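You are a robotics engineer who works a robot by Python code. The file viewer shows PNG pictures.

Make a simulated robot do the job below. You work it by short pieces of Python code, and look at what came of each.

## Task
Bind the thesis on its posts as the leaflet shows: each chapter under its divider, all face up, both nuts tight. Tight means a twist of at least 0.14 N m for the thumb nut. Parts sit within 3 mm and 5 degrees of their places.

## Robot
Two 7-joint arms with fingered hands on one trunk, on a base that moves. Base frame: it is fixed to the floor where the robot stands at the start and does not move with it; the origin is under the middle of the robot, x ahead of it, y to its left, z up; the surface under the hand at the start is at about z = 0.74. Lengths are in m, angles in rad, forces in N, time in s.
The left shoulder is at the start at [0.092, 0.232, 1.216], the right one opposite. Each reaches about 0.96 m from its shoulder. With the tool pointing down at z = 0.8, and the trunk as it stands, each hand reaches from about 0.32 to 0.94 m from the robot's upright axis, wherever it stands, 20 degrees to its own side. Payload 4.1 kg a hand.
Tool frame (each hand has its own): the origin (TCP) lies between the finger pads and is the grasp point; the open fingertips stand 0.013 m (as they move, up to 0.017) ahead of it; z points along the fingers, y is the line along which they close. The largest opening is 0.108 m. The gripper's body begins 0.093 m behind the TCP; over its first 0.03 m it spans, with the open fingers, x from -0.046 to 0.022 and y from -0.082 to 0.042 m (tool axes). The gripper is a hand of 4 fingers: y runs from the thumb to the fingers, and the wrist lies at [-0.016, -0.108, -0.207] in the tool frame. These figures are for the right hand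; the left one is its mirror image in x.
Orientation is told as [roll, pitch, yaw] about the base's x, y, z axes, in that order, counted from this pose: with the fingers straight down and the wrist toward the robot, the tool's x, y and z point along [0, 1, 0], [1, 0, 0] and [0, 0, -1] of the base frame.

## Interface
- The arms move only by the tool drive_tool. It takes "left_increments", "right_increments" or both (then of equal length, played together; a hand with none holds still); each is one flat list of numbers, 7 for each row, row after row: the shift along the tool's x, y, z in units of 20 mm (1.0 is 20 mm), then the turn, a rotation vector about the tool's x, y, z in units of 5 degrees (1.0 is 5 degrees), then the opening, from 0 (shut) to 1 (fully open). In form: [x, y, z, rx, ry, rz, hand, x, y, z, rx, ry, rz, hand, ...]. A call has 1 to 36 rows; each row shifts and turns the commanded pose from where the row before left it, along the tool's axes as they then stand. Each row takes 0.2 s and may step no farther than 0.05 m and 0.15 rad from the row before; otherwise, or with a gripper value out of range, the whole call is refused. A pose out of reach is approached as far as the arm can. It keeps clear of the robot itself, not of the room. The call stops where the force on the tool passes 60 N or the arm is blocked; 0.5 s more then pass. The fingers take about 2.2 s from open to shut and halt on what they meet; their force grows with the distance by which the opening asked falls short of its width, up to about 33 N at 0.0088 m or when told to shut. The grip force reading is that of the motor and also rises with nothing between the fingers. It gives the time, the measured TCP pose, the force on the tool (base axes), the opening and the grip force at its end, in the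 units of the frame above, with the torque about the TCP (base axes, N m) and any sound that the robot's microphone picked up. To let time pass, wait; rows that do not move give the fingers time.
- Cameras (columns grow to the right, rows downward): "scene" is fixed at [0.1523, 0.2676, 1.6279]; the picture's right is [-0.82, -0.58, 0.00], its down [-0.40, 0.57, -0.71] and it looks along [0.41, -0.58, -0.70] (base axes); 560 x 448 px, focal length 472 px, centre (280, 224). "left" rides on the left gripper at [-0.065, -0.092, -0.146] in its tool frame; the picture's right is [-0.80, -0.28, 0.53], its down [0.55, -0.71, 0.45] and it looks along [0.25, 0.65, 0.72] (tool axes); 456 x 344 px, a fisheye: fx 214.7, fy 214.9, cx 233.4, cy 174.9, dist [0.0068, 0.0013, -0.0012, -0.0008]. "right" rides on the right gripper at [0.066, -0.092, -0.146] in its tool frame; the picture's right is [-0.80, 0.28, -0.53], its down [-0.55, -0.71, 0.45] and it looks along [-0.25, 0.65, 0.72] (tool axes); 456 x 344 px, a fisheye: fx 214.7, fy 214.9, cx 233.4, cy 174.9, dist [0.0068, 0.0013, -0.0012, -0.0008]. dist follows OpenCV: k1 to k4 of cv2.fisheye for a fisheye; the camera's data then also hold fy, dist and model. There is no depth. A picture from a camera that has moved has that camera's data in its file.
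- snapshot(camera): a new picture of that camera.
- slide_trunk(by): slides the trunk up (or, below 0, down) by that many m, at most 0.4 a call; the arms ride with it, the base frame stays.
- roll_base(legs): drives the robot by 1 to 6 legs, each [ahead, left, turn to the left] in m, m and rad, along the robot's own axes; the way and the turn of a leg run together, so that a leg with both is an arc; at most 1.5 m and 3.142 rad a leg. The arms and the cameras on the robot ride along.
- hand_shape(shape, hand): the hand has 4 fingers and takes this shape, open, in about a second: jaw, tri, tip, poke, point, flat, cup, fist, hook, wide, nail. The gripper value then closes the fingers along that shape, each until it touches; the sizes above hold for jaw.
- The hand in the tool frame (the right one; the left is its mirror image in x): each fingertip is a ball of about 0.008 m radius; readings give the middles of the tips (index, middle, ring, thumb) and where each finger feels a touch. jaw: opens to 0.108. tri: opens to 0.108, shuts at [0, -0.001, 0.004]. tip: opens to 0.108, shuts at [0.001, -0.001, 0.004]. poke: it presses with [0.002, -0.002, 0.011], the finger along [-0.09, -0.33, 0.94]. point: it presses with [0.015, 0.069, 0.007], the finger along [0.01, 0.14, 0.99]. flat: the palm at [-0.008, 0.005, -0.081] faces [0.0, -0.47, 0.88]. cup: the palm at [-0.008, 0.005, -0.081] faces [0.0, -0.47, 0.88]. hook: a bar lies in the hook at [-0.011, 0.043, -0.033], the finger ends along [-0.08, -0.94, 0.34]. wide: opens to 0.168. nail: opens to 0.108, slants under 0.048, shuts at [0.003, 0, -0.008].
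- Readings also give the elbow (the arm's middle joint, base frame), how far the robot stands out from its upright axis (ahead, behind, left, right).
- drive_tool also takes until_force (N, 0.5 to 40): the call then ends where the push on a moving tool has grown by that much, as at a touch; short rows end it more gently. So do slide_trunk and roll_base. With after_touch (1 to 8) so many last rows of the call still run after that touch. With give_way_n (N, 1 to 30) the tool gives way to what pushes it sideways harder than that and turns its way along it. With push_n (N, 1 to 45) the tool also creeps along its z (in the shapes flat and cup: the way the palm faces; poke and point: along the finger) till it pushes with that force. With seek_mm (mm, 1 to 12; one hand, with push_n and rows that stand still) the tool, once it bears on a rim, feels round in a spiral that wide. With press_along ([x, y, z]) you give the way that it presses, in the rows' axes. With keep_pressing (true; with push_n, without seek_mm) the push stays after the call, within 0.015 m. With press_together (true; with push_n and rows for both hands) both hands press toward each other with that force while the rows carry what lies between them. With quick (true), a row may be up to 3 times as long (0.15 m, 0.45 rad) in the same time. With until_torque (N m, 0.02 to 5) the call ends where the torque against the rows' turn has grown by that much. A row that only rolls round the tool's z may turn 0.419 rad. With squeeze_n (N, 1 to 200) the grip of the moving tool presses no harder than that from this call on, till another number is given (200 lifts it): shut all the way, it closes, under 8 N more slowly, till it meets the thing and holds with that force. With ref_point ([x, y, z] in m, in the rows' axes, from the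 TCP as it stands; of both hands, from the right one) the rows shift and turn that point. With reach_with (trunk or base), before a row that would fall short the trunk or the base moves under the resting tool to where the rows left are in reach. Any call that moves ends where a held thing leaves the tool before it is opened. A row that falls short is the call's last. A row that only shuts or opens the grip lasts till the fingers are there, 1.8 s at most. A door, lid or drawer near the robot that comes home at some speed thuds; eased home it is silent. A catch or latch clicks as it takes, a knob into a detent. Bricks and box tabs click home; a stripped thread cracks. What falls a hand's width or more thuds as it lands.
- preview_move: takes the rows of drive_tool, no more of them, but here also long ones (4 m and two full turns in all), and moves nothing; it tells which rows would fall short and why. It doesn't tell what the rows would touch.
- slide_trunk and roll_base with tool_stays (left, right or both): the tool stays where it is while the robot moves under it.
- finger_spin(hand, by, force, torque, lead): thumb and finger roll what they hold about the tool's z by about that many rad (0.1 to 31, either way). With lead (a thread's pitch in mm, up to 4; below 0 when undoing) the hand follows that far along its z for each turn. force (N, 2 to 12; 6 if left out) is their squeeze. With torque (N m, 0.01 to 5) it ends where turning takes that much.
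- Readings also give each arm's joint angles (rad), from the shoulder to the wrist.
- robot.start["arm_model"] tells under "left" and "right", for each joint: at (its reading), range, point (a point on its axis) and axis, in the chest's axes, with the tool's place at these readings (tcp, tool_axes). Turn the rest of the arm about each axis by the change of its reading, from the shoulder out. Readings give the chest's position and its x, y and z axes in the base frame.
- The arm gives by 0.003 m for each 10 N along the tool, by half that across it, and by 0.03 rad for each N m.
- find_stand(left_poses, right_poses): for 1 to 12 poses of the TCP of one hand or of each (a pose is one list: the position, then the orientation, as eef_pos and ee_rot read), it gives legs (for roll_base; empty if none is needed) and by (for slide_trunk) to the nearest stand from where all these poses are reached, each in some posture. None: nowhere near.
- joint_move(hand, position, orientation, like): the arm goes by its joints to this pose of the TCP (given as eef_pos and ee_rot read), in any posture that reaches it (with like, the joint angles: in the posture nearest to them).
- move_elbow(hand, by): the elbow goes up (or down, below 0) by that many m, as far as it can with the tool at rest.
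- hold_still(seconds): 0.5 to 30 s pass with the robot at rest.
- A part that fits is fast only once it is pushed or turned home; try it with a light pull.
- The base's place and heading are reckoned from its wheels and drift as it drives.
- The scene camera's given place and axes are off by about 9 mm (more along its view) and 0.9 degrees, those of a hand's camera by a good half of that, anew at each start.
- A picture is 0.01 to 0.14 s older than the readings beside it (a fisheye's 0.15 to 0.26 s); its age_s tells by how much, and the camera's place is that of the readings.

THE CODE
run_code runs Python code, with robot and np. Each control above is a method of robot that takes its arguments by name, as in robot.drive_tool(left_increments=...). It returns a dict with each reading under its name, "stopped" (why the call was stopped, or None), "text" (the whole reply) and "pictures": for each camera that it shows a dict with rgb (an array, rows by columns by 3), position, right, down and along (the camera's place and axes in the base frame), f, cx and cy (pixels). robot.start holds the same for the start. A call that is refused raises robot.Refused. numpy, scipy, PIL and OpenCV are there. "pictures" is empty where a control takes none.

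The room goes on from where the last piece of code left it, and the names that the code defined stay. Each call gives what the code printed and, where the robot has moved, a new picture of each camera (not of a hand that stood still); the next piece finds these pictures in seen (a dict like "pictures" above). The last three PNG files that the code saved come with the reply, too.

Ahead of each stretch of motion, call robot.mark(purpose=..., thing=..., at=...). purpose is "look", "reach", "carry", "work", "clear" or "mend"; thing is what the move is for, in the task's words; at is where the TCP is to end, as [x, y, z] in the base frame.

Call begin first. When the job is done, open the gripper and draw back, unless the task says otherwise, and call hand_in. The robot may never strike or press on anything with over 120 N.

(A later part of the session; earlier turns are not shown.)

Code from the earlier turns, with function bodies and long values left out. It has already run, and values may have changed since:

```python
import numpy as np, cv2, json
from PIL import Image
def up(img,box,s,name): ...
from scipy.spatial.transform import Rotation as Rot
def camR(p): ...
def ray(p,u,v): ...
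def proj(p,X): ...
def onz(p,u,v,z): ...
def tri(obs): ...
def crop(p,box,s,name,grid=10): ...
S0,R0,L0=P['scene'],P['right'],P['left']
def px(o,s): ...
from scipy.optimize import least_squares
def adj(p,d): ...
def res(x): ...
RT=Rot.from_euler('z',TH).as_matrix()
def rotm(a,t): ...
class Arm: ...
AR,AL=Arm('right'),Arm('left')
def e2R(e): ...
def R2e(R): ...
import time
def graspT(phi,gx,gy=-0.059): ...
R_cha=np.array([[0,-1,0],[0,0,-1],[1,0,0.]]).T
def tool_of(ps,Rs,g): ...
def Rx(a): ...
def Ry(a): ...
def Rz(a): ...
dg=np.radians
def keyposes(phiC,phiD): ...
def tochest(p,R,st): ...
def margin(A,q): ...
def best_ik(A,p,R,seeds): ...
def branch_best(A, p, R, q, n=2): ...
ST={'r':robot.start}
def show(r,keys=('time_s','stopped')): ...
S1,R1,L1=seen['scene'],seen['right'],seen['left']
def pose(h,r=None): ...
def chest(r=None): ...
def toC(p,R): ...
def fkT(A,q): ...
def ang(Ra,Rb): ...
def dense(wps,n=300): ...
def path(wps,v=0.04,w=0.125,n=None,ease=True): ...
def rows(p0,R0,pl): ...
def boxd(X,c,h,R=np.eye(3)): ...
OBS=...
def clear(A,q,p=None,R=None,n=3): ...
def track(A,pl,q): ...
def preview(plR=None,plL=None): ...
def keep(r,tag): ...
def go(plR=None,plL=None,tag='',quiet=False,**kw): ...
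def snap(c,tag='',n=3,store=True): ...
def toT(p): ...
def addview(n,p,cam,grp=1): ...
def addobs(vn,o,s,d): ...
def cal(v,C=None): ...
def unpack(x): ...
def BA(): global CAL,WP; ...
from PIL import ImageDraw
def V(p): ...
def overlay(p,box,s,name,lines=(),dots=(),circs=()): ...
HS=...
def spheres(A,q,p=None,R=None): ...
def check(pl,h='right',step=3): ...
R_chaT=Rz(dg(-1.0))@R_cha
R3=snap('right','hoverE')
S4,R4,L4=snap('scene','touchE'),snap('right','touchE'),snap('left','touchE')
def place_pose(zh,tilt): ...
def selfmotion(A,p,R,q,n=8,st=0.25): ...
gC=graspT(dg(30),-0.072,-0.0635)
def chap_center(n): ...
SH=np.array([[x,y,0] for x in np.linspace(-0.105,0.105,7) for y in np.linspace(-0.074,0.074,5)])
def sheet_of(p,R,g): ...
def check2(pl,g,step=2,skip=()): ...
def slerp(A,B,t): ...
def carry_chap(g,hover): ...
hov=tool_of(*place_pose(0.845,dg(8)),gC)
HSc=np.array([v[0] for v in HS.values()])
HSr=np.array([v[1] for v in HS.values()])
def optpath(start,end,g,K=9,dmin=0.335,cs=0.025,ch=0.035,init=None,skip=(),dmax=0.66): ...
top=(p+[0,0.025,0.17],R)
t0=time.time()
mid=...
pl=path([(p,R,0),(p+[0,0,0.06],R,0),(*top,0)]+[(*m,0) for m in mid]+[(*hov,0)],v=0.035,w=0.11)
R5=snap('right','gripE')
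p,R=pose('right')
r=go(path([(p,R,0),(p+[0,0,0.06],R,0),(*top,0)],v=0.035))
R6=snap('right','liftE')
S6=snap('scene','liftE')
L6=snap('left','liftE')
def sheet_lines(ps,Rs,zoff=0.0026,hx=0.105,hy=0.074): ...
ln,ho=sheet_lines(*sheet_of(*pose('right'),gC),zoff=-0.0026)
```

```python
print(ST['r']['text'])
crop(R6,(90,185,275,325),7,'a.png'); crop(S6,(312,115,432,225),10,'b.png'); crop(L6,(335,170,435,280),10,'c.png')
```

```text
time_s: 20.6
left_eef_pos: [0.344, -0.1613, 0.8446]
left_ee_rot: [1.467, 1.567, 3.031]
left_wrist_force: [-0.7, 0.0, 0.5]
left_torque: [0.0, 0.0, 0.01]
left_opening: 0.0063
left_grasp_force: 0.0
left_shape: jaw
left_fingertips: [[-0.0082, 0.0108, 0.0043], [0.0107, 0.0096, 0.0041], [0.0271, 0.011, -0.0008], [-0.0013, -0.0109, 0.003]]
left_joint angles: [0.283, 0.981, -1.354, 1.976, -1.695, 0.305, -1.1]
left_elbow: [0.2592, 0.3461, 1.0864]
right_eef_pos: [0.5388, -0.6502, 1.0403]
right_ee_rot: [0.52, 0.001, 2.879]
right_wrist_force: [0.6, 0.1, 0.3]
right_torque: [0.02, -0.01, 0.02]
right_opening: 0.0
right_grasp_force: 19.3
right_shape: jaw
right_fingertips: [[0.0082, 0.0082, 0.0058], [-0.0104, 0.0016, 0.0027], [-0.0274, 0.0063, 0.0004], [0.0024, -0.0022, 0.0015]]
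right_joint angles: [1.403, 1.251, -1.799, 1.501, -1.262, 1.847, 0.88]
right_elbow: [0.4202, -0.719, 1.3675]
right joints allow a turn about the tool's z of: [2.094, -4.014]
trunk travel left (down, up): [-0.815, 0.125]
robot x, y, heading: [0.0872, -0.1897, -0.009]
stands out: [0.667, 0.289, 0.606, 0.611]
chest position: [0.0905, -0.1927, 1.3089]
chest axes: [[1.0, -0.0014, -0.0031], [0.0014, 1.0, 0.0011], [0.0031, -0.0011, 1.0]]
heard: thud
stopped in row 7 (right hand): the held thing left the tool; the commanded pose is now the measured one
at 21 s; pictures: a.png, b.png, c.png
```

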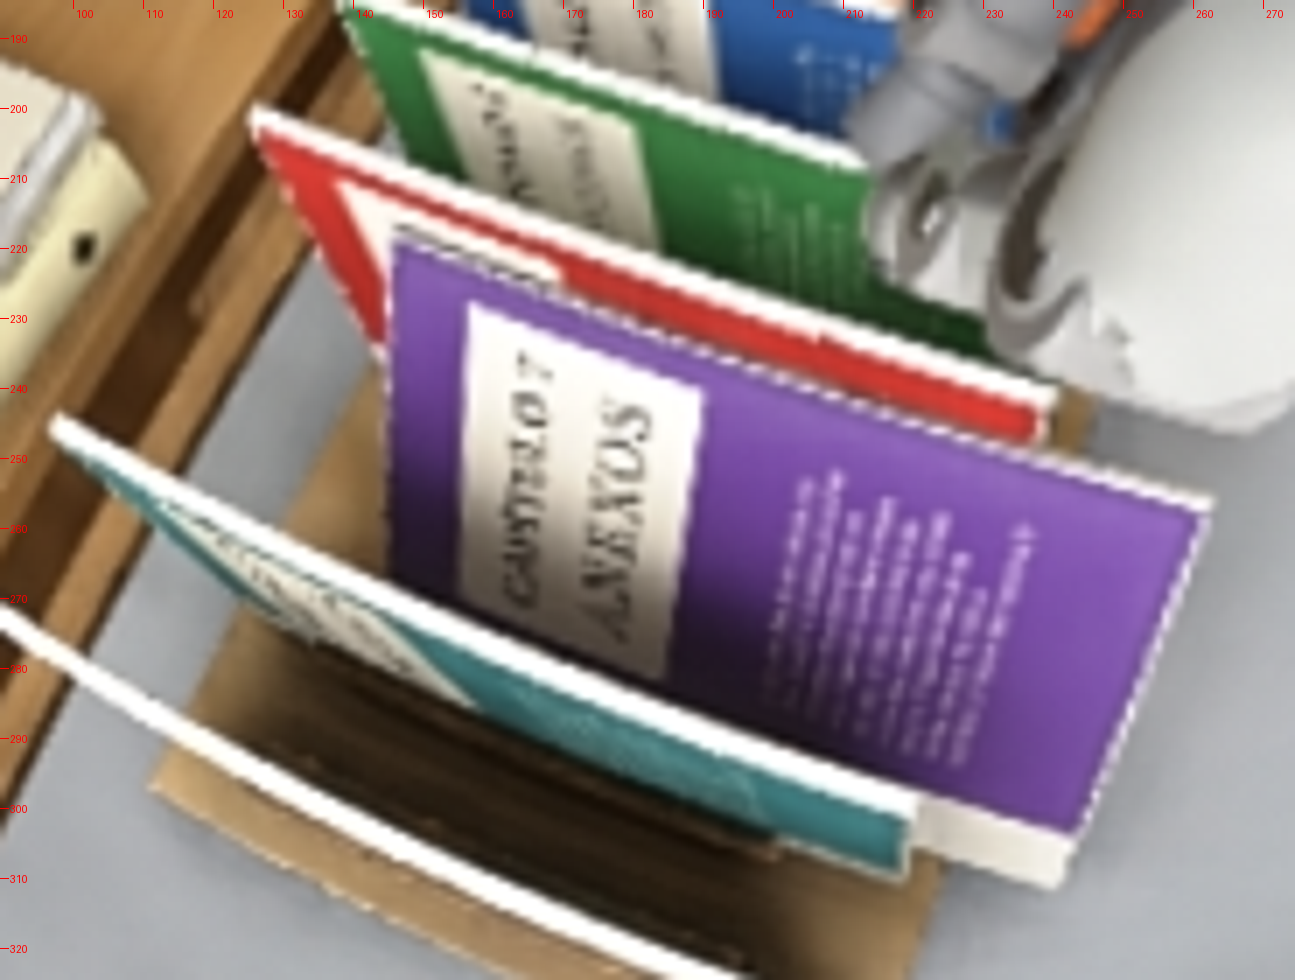

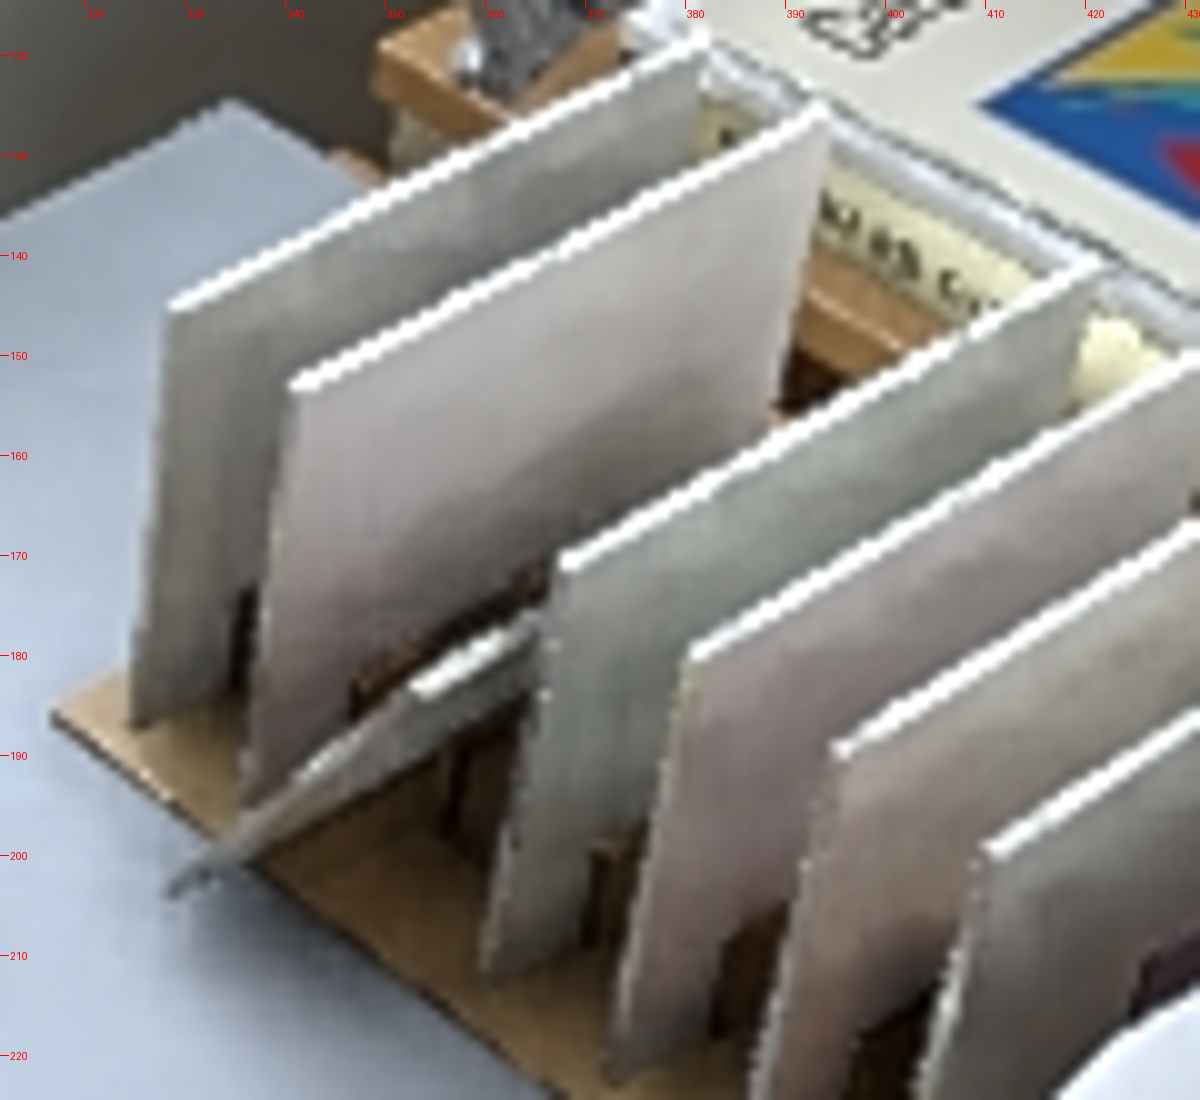

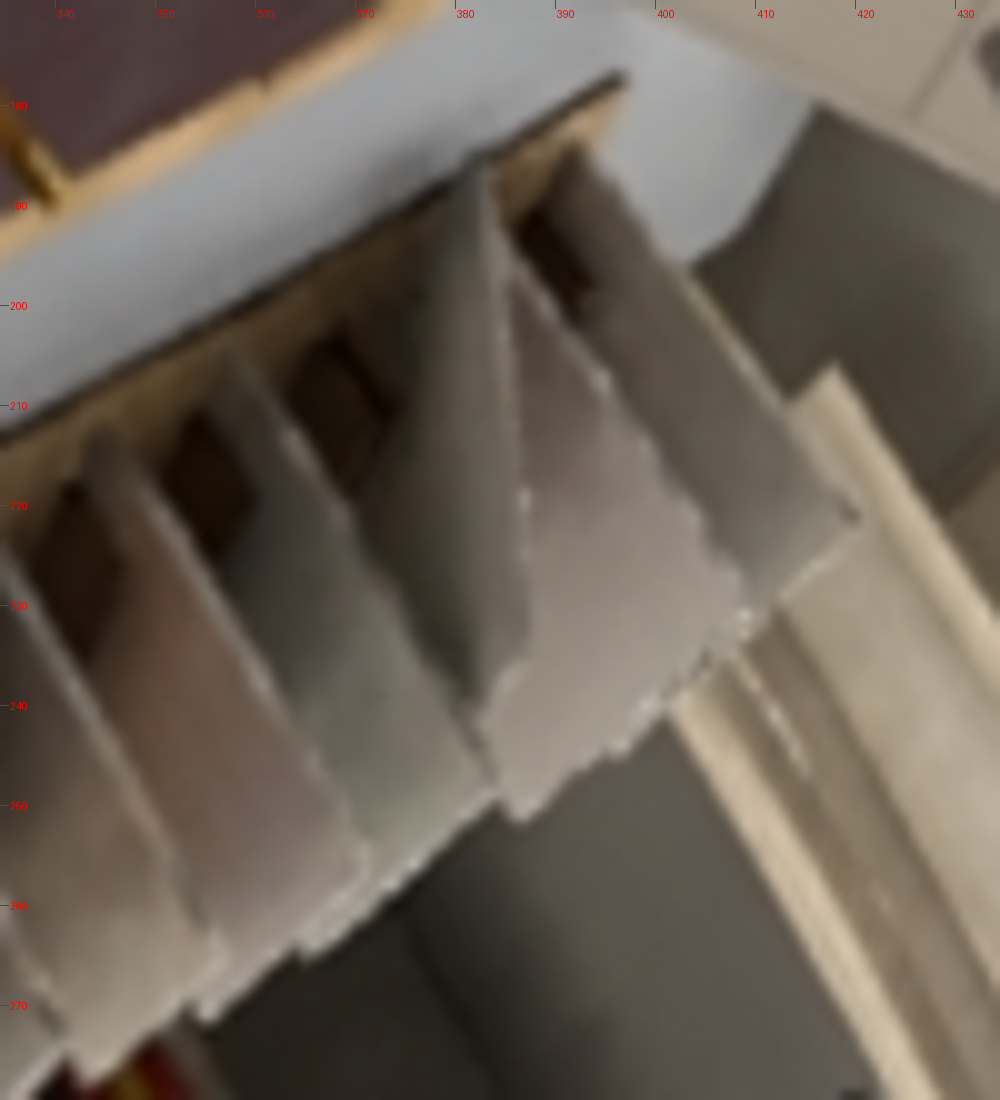

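```python
vR,vS,vL=V(R6),V(S6),V(L6)
a=px((90,185),7); b=px((312,115),10); c=px((335,170),10)
def fit_pose(obs,ps,Rs,prior=None):
    def f(x):
        Rr=Rot.from_rotvec(x[3:]).as_matrix()@Rs
        r=np.concatenate([proj(v,ps+x[:3]+Rr@np.array(X))-uv for v,X,uv in obs])
        return r if prior is None else np.r_[r,x/prior]
    s=least_squares(f,np.zeros(6),x_scale=0.01); x=s.x
    return ps+x[:3],Rot.from_rotvec(x[3:]).as_matrix()@Rs,s.fun.round(1)
obs=[(vR,(0.105,-0.074,0.0026),a(393,237)),(vR,(-0.105,-0.074,0.0026),a(1207,514)),(vR,(-0.105,0.074,0.0026),a(1058,888)),
     (vS,(-0.105,-0.074,0),b(417,690)),(vS,(-0.105,0.074,0),b(167,895)),(vL,(-0.105,-0.074,0),c(527,655)),(vL,(-0.105,0.074,0),c(483,155))]
psE,RsE,e=fit_pose(obs,np.array([0.685,-0.54,0.83]),Ry(dg(-35))@R_chaT); print(psE,RsE.T,e,np.degrees(np.arcsin(RsE[2,2])))
for s1 in(1,-1):
    for s2 in(1,-1): print(s1,s2,psE+RsE@[0.105*s1,0.074*s2,0])
print('D top',onz(vR,*a(255,112),0.8945),onz(vR,*a(1050,397),0.8945),'F top',onz(vR,*a(53,424),0.8945),onz(vR,*a(913,803),0.8945))
crop(R3,(120,240,280,344),8,'a.png'); crop(R1,(75,240,225,344),8,'b.png')
im=np.clip((R3['f32']/255)**0.45*255,0,255).astype(np.uint8); crop(im,(120,240,280,344),8,'a.png')
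im=np.clip((S6['f32']/255)**0.5*255,0,255).astype(np.uint8); crop(im,(315,160,405,240),13,'c.png')
```

```text
[ 0.6816 -0.5409  0.8106] [[-0.0238 -0.9996 -0.0128]
 [ 0.5216 -0.0015 -0.8532]
 [ 0.8529 -0.027   0.5214]] [-0.7 -0.9 -0.1 -0.8 -0.   0.2 -0.5 -0.4 -0.9  0.4  0.1 -0.1 -0.4 -1.5] 31.42629041967782
1 1 [ 0.7177 -0.6459  0.7461]
1 -1 [ 0.6405 -0.6457  0.8724]
-1 1 [ 0.7227 -0.436   0.7488]
-1 -1 [ 0.6455 -0.4358  0.8751]
D top [ 0.6345 -0.6858  0.8945] [ 0.6391 -0.4767  0.8945] F top [ 0.7299 -0.6879  0.8945] [ 0.733  -0.4787  0.8945]
at 21 s; pictures: b.png, a.png, c.png
```

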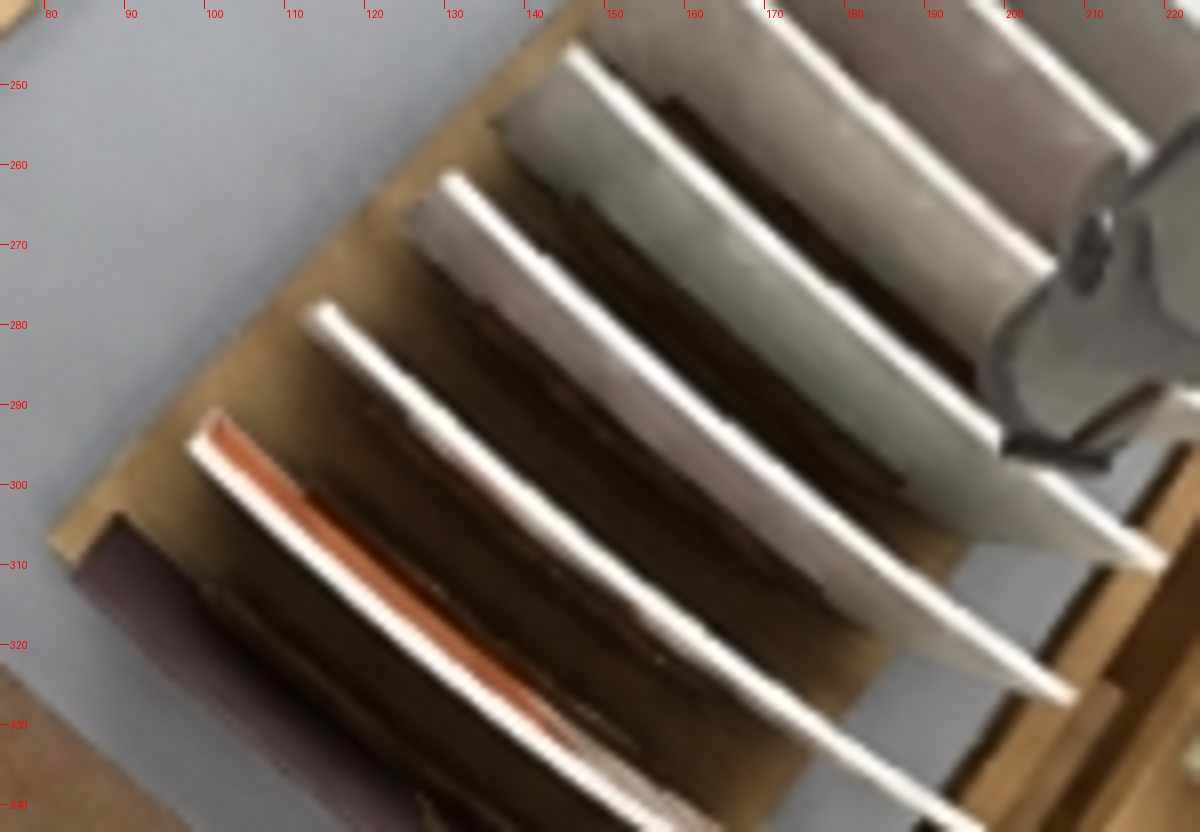

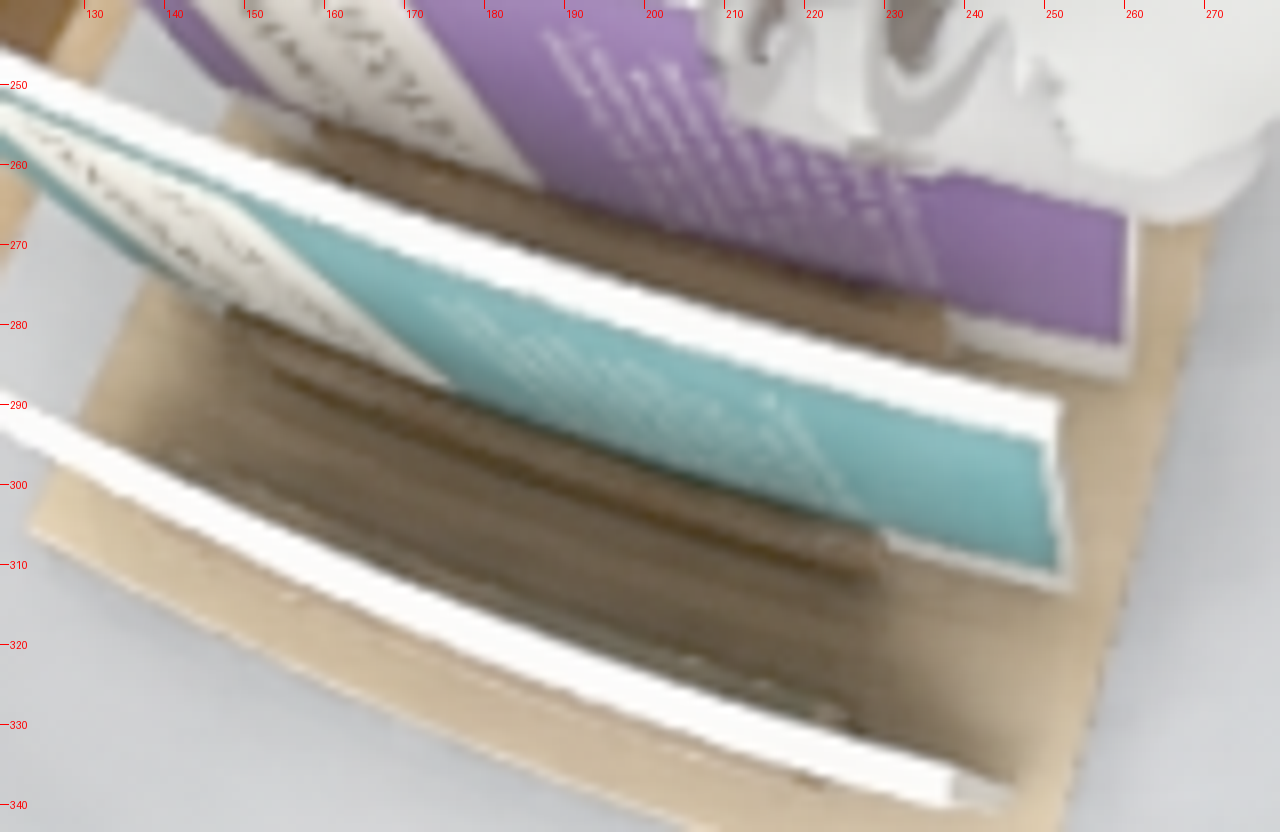

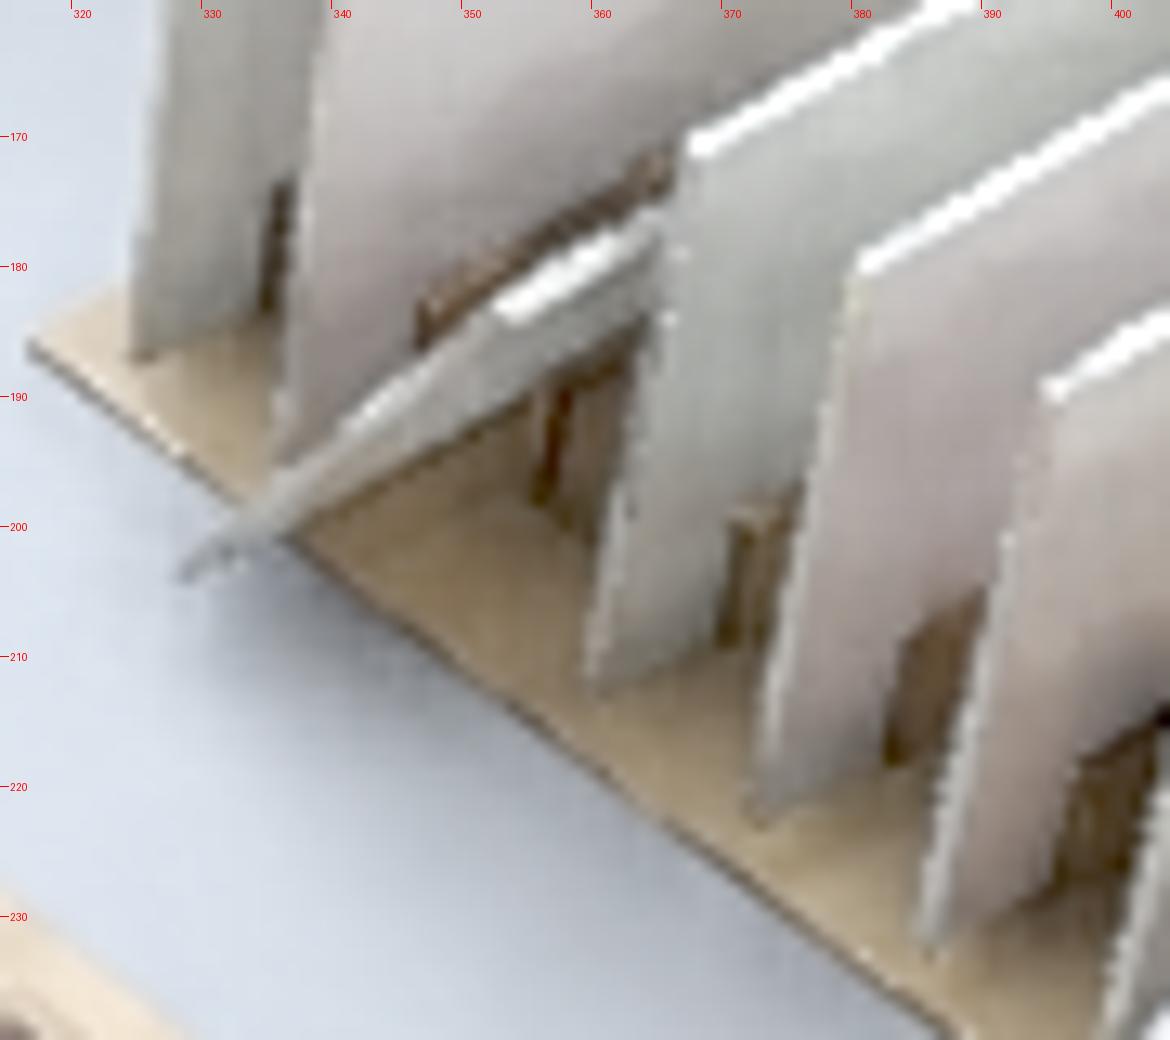

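```python
def rectify(pic,o,ex,ey,xr,yr,res=0.00025,gam=1.0,name=None,grid=0.01):
    v=V(pic); xs=np.arange(*xr,res); ys=np.arange(*yr,res); X,Y=np.meshgrid(xs,ys)
    uv=proj(v,o+X[...,None]*ex+Y[...,None]*ey).astype(np.float32)
    src=pic.get('f32',pic['rgb']).astype(np.float32)
    im=cv2.remap(src,uv[...,0],uv[...,1],cv2.INTER_CUBIC); im=(np.clip(im/255,0,1)**gam*255).astype(np.uint8)
    im=Image.fromarray(im); d=ImageDraw.Draw(im)
    if grid:
        for x in np.arange(np.ceil(xr[0]/grid),xr[1]/grid)*grid:
            d.text(((x-xr[0])/res+2,0),'%d'%round(x*1e3),fill=(255,0,0))
            for y in np.arange(np.ceil(yr[0]/grid),yr[1]/grid)*grid:
                px_,py_=(x-xr[0])/res,(y-yr[0])/res; d.ellipse([px_-1,py_-1,px_+1,py_+1],fill=(0,255,0))
        for y in np.arange(np.ceil(yr[0]/grid),yr[1]/grid)*grid: d.text((0,(y-yr[0])/res),'%d'%round(y*1e3),fill=(255,0,0))
    if name: im.save(name)
    return im
p4,R4_=R4['tool']
rectify(L4,p4,R4_[:,1],R4_[:,2],(-0.12,0.08),(-0.16,0.03),gam=0.6,name='a.png')
p0_,R0__=pose('right',robot.start)
rectify(S0,p0_,R0__[:,1],R0__[:,2],(-0.16,0.10),(-0.2,0.03),gam=0.8,name='b.png')
pl_,Rl_=pose('left')
rectify(L6,pl_,Rl_[:,1],Rl_[:,2],(-0.1,0.08),(-0.15,0.03),gam=0.8,name='c.png')
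```

```text
Traceback (most recent call last):
  File "code31", line 19, in <module>
    rectify(S0,p0_,R0__[:,1],R0__[:,2],(-0.16,0.10),(-0.2,0.03),gam=0.8,name='b.png')
    ~~~~~~~^^^^^^^^^^^^^^^^^^^^^^^^^^^^^^^^^^^^^^^^^^^^^^^^^^^^^^^^^^^^^^^^^^^^^^^^^^
  File "code31", line 3, in rectify
    v=V(pic); xs=np.arange(*xr,res); ys=np.arange(*yr,res); X,Y=np.meshgrid(xs,ys)
  File "code18", line 9, in V
    q=toT(p); q.setdefault('grp',1); return cal(q)
                                            ~~~^^^
  File "code17", line 32, in cal
    C=C or CAL; q=adj(v,C[v['cam']])
                          ~^^^^^^^
KeyError: 'cam'
at 21 s; pictures: a.png
```

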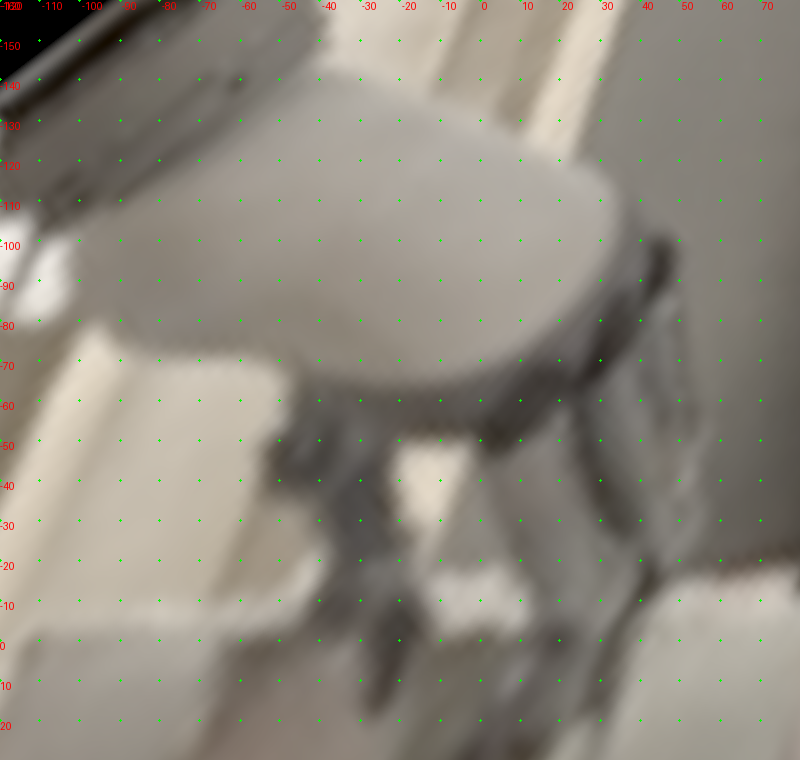

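```python
B0=psE+RsE@[0,0.074,0]; print(B0)
def leanE(lam):
    Rs=Rz(dg(-1.3))@Ry(-dg(lam))@R_cha; return B0-Rs@np.array([0,0.074,0]),Rs
gEnd=graspT(dg(42),-0.086,-0.059)
pe,Re=tool_of(*leanE(31.4),gEnd); upv=-leanE(31.4)[1][:,1]
p,R=pose('right')
pl=path([(p,R,0.0),(pe+upv*0.075+[0.01,0.005,0.01],slerp(R,Re,0.8),0.25),(pe+upv*0.035,Re,0.25)],v=0.03); check(pl,step=2); preview(pl)
robot.mark(purpose='mend',thing='chapter 7',at=list(RT@pe))
r=go(pl)
R7,S7,L7=snap('right','mend1'),snap('scene','mend1'),snap('left','mend1')
p,R=pose('right'); tips=[p+R@np.array(t) for t in ST['r']['right_fingertips']]; tips2=[pe+Re@np.array(t) for t in ST['r']['right_fingertips']]
ln,ho=sheet_lines(psE,RsE)
overlay(R7,(90,110,310,330),5,'a.png',lines=ln+[(WP[n+'L'],WP[n+'R']) for n in 'DF'],circs=[(t,0.007) for t in tips2])
overlay(S7,(312,115,432,225),10,'b.png',lines=ln,circs=[(t,0.007) for t in tips+tips2])
```

```text
[ 0.7202 -0.541   0.7475]
0 [ 0.6765 -0.4875  1.0355] [ 1.4   1.25 -1.8   1.53 -1.28  1.82  0.92] 0.0 [(0.14, 'fore3', 'wall'), (0.14, 'pipR', 'crack')]
2 [ 0.6431 -0.463   1.0046] [ 1.37  1.23 -1.81  1.72 -1.36  1.67  1.22] 0.0 [(0.11, 'pipM', 'crack'), (0.11, 'pipR', 'crack')]
4 [ 0.6247 -0.4484  0.9526] [ 1.32  1.15 -1.84  1.8  -1.53  1.54  1.52] 0.0 [(0.064, 'pipI', 'crack'), (0.064, 'pipM', 'crack')]
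6 [ 0.6308 -0.451   0.9016] [ 1.25  1.06 -1.87  1.76 -1.68  1.46  1.68] 0.0 [(0.024, 'pipI', 'crack'), (0.037, 'pipM', 'crack')]
7 [ 0.6346 -0.453   0.8909] [ 1.24  1.04 -1.87  1.74 -1.71  1.45  1.7 ] 0.0 [(0.021, 'pipI', 'crack'), (0.035, 'pipM', 'crack')]
every row is in reach
right fingertips at the last pose, as now bent (base frame): [[0.49, -0.603, 0.888], [0.505, -0.591, 0.882], [0.511, -0.578, 0.871], [0.502, -0.599, 0.892]]
t 22.7 stopped None {}
right [ 0.6351 -0.4492  0.8907] err mm [ 0.5  3.9 -0.2] deg [-0.15 -0.17 -0.11] F [-0.1, -0.5, 0.0] T [0.03, -0.02, 0.01] open 0.0249 0.0 q [1.244, 1.038, -1.881, 1.749, -1.709, 1.449, 1.719]
at 23 s; pictures: scene, right, left, a.png, b.png
```

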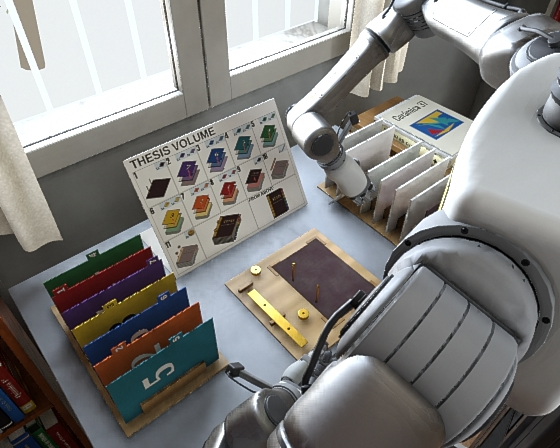

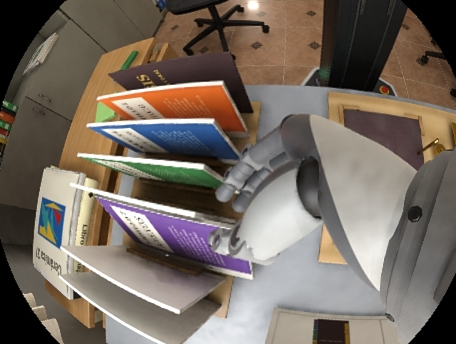

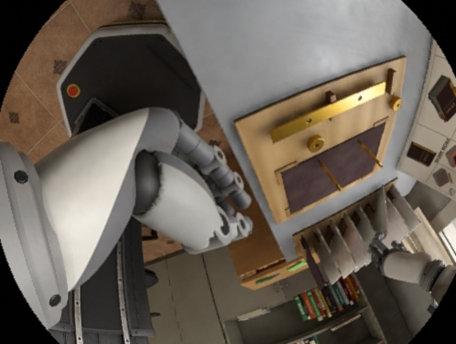

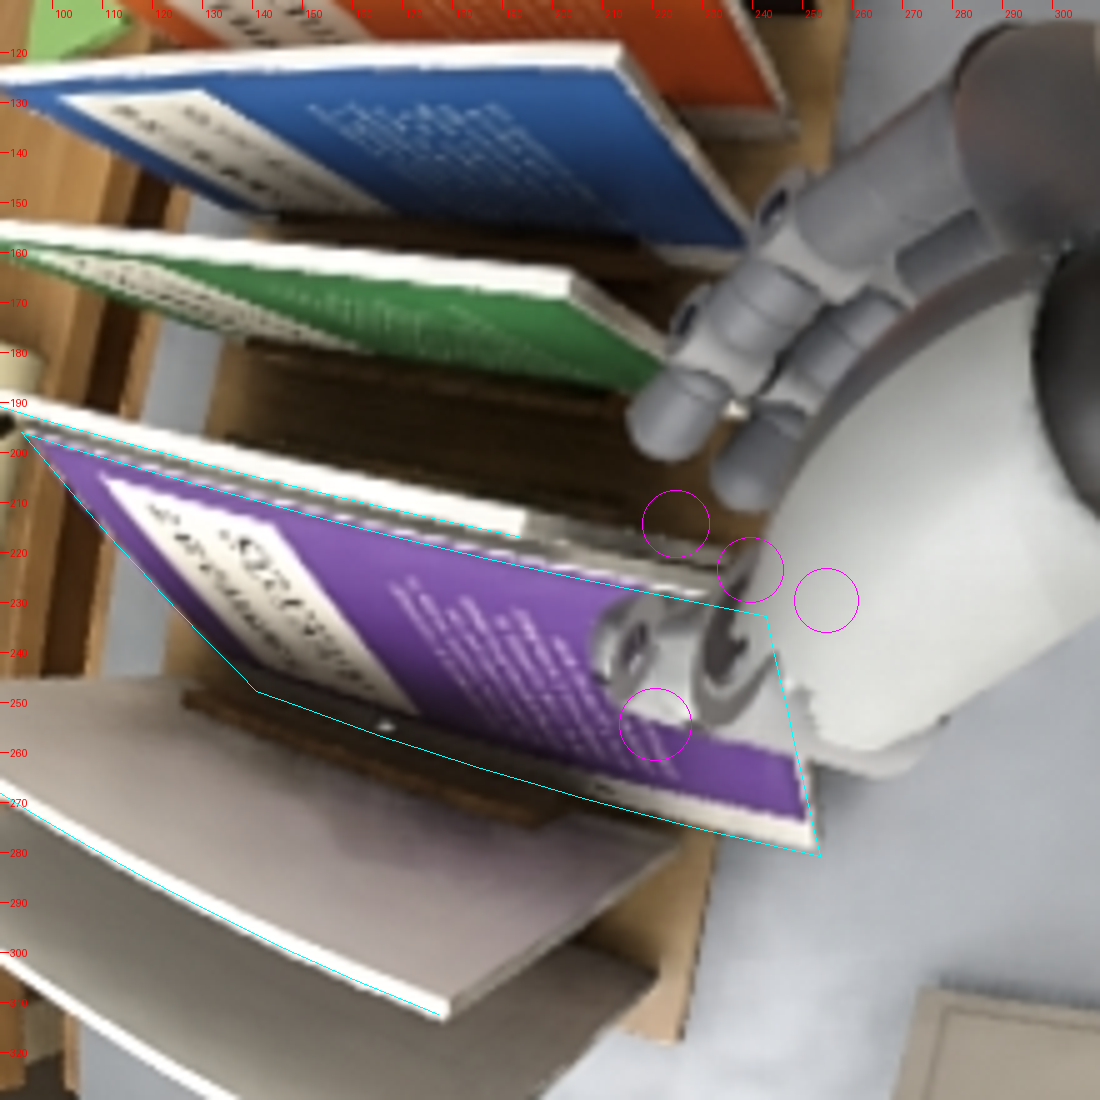

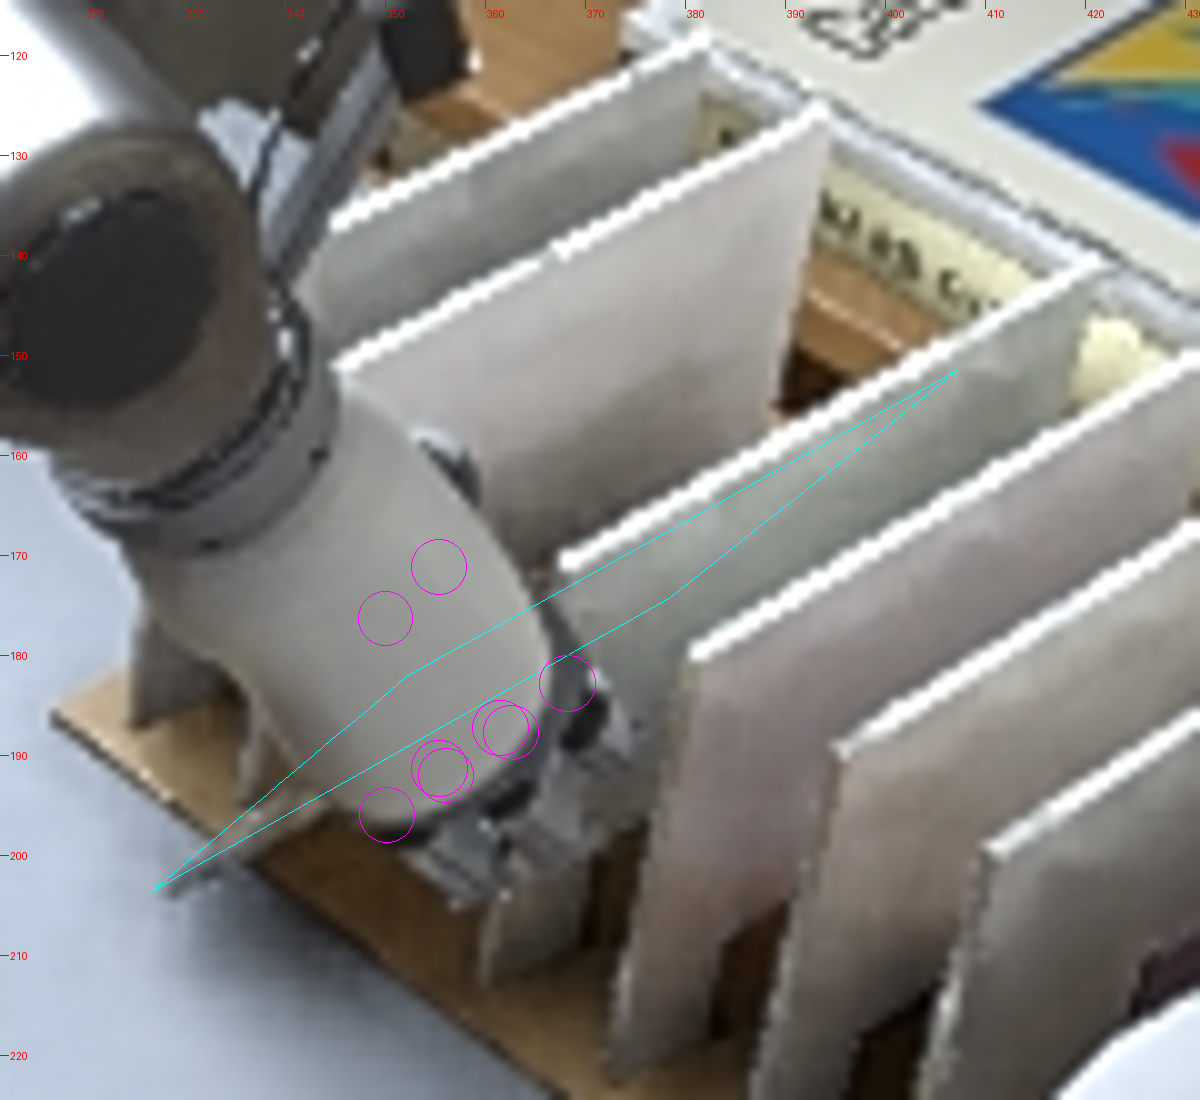

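```python
def cage(lam,gx,gy,off,phi=42):
    ps,Rs=leanE(lam); p,R=tool_of(ps,Rs,graspT(dg(phi),gx,gy)); return p+Rs[:,2]*off,R
w=[(*pose('right'),0.25),(*cage(31.4,-0.086,-0.060,0.0),0.22),(*cage(27,-0.086,-0.060,0.006),0.19),(*cage(20,-0.086,-0.061,0.0065),0.19),(*cage(13.5,-0.086,-0.062,0.0065),0.19)]
pl=path(w,v=0.014,w=0.06); print(len(pl),pl[-1][0]); check(pl,step=4)
r=go(pl,until_force=6); print(r.get('right_touch'),r['right_fingertips'])
R8,S8,L8=snap('right','mend2'),snap('scene','mend2'),snap('left','mend2')
p,R=pose('right'); tips=[p+R@np.array(t) for t in ST['r']['right_fingertips']]
ln,ho=sheet_lines(*leanE(13.5))
overlay(R8,(60,110,310,330),5,'a.png',lines=ln+[(WP[n+'L'],WP[n+'R']) for n in 'DF'],circs=[(t,0.007) for t in tips])
overlay(L8,(345,170,456,290),9,'b.png',lines=ln,circs=[(t,0.007) for t in tips])
```

```text
10 [ 0.6967 -0.4544  0.8812]
0 [ 0.6368 -0.4498  0.8858] [ 1.23  1.03 -1.88  1.72 -1.71  1.44  1.7 ] 0.0 [(0.024, 'pipI', 'crack'), (0.039, 'pipM', 'crack')]
4 [ 0.6667 -0.4537  0.8696] [ 1.2   0.99 -1.85  1.54 -1.65  1.46  1.52] 0.0 [(0.02, 'pipI', 'crack'), (0.035, 'pipM', 'crack')]
8 [ 0.6938 -0.4544  0.8804] [ 1.2   0.94 -1.83  1.32 -1.49  1.6   1.22] 0.0 [(0.019, 'pipI', 'crack'), (0.034, 'pipM', 'crack')]
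9 [ 0.6967 -0.4544  0.8812] [ 1.2   0.93 -1.83  1.29 -1.48  1.62  1.19] 0.0 [(0.019, 'pipI', 'crack'), (0.034, 'pipM', 'crack')]
t 26.6 stopped None {}
right [ 0.6963 -0.456   0.8806] err mm [-0.4 -1.5 -0.6] deg [ 0.45  0.14 -0.2 ] F [-0.4, 0.5, 0.3] T [0.0, -0.02, 0.02] open 0.0219 0.0 q [1.206, 0.939, -1.841, 1.312, -1.47, 1.607, 1.203]
None [[0.0103, 0.0176, 0.0035], [-0.0101, 0.0181, 0.0035], [-0.028, 0.0174, -0.0005], [-0.0009, -0.0187, 0.0031]]
at 27 s; pictures: scene, right, a.png, b.png
```

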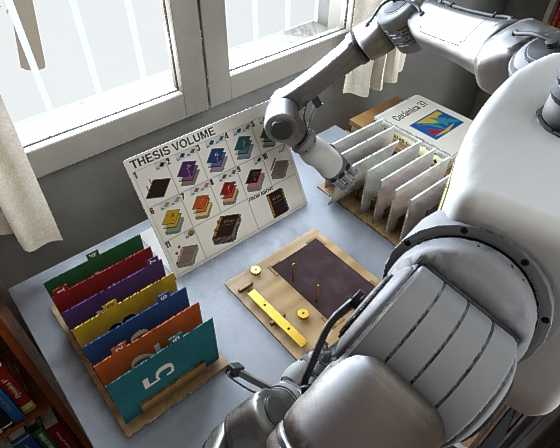

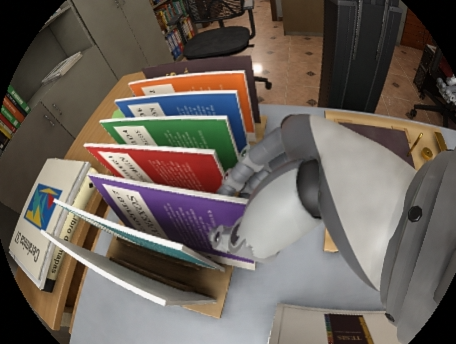

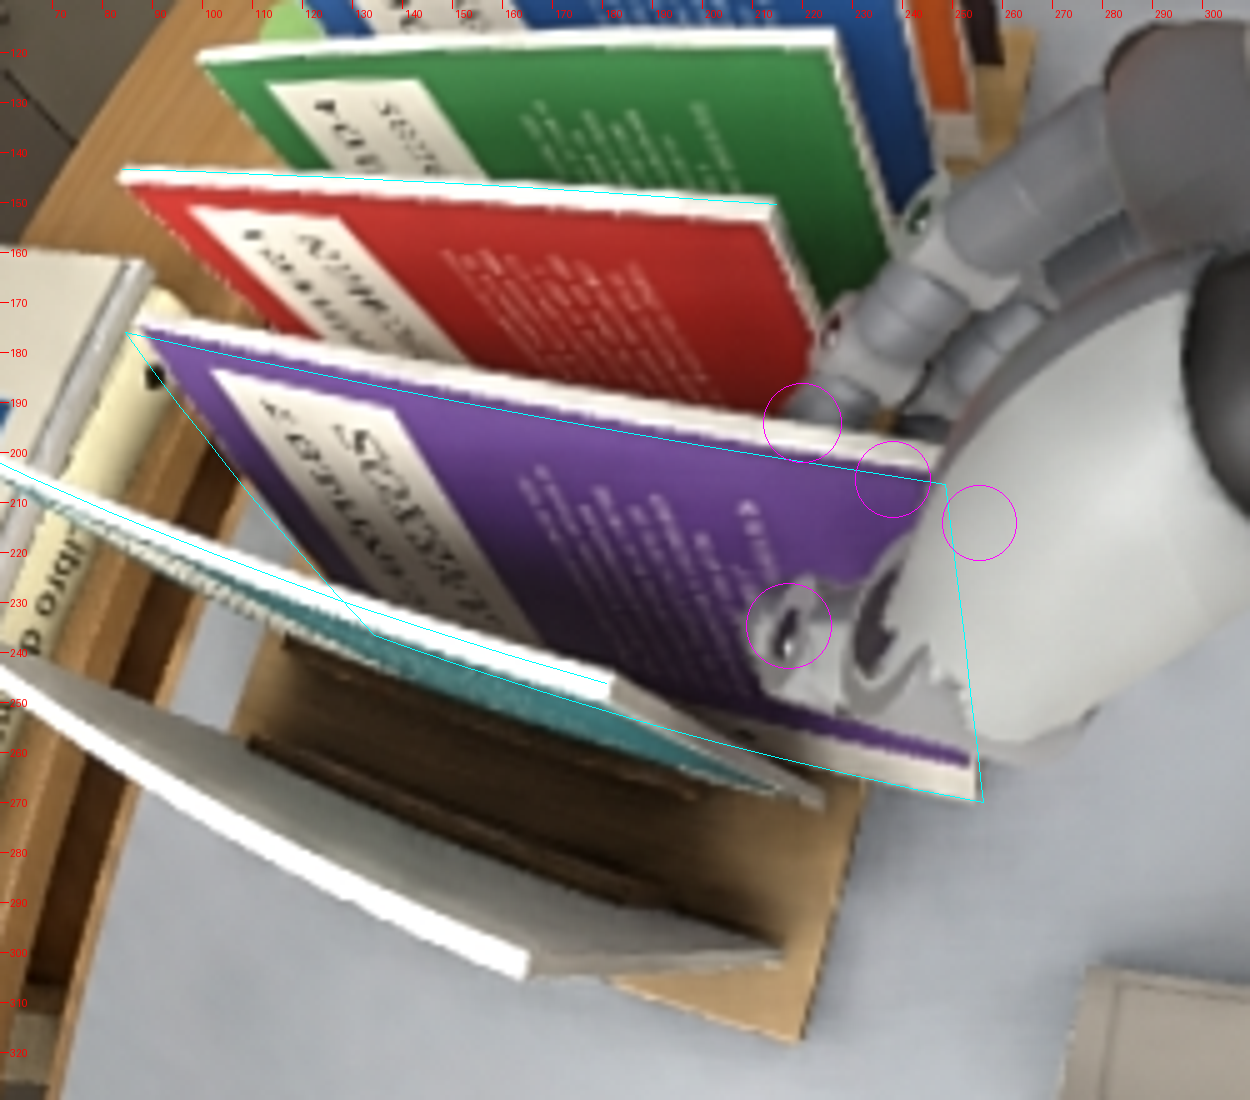

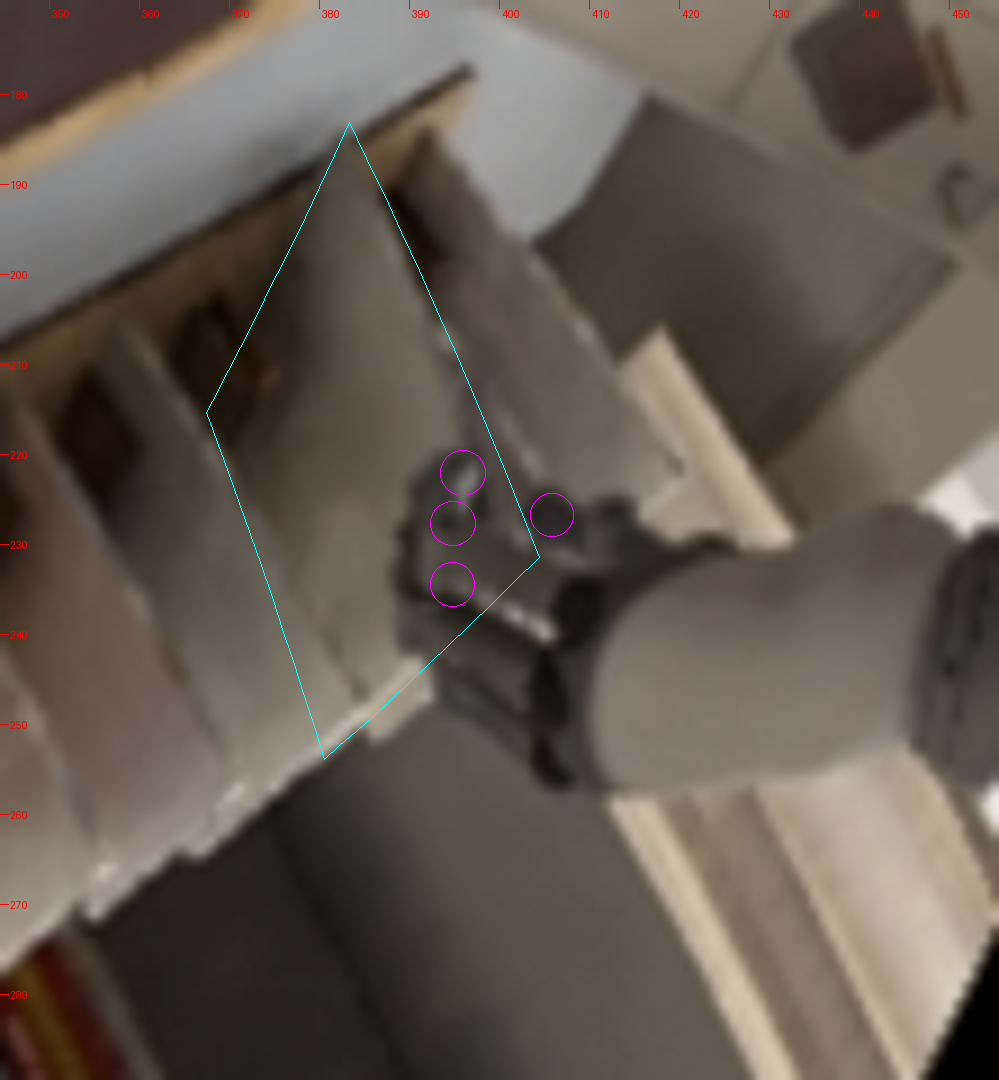

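```python
w=[(*pose('right'),0.19),(*cage(13.5,-0.03,-0.061,0.007),0.19),(*cage(13.2,0.0,-0.058,0.007),0.19)]
pl=path(w,v=0.016); print(len(pl),pl[-1][0]); check(pl,step=4)
r=go(pl,until_force=4); print(r.get('right_touch'),r['right_fingertips'])
R9=snap('right','mend3')
p,R=pose('right'); tips=[p+R@np.array(t) for t in ST['r']['right_fingertips']]
ln,ho=sheet_lines(*leanE(14))
overlay(R9,(90,110,340,330),5,'a.png',lines=ln+[(WP[n+'L'],WP[n+'R']) for n in 'DF'],circs=[(t,0.007) for t in tips])
```

```text
7 [ 0.6969 -0.5404  0.8776]
0 [ 0.6963 -0.4622  0.8806] [ 1.2   0.94 -1.84  1.29 -1.47  1.6   1.18] 0.0 [(0.011, 'pipI', 'crack'), (0.026, 'pipM', 'crack')]
4 [ 0.6963 -0.5218  0.8798] [ 1.17  1.04 -1.86  1.3  -1.51  1.57  1.1 ] 0.0 [(-0.024, 'pipM', 'crack'), (-0.017, 'pipR', 'crack')]
6 [ 0.6969 -0.5404  0.8776] [ 1.16  1.06 -1.85  1.29 -1.53  1.57  1.06] 0.0 [(-0.035, 'pipR', 'crack'), (-0.026, 'pipM', 'crack')]
t 29.4 stopped stopped in row 5 (right hand): the force on the tool changed by as much as was asked; the commanded pose now lies on the row's line, as far along as the tool got {}
right [ 0.6972 -0.5025  0.881 ] err mm [ 0.3 38.   3.4] deg [-0.07 -0.55  0.19] F [0.7, 1.1, -0.1] T [-0.02, 0.03, -0.13] open 0.0214 0.1 q [1.19, 1.021, -1.855, 1.33, -1.508, 1.581, 1.145]
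[None, [-0.0028, 0.0531, -0.0297], None, None] [[0.0103, 0.0176, 0.0035], [-0.0101, 0.0181, 0.0035], [-0.028, 0.0174, -0.0005], [-0.0009, -0.0187, 0.0031]]
at 29 s; pictures: scene, right, a.png
```

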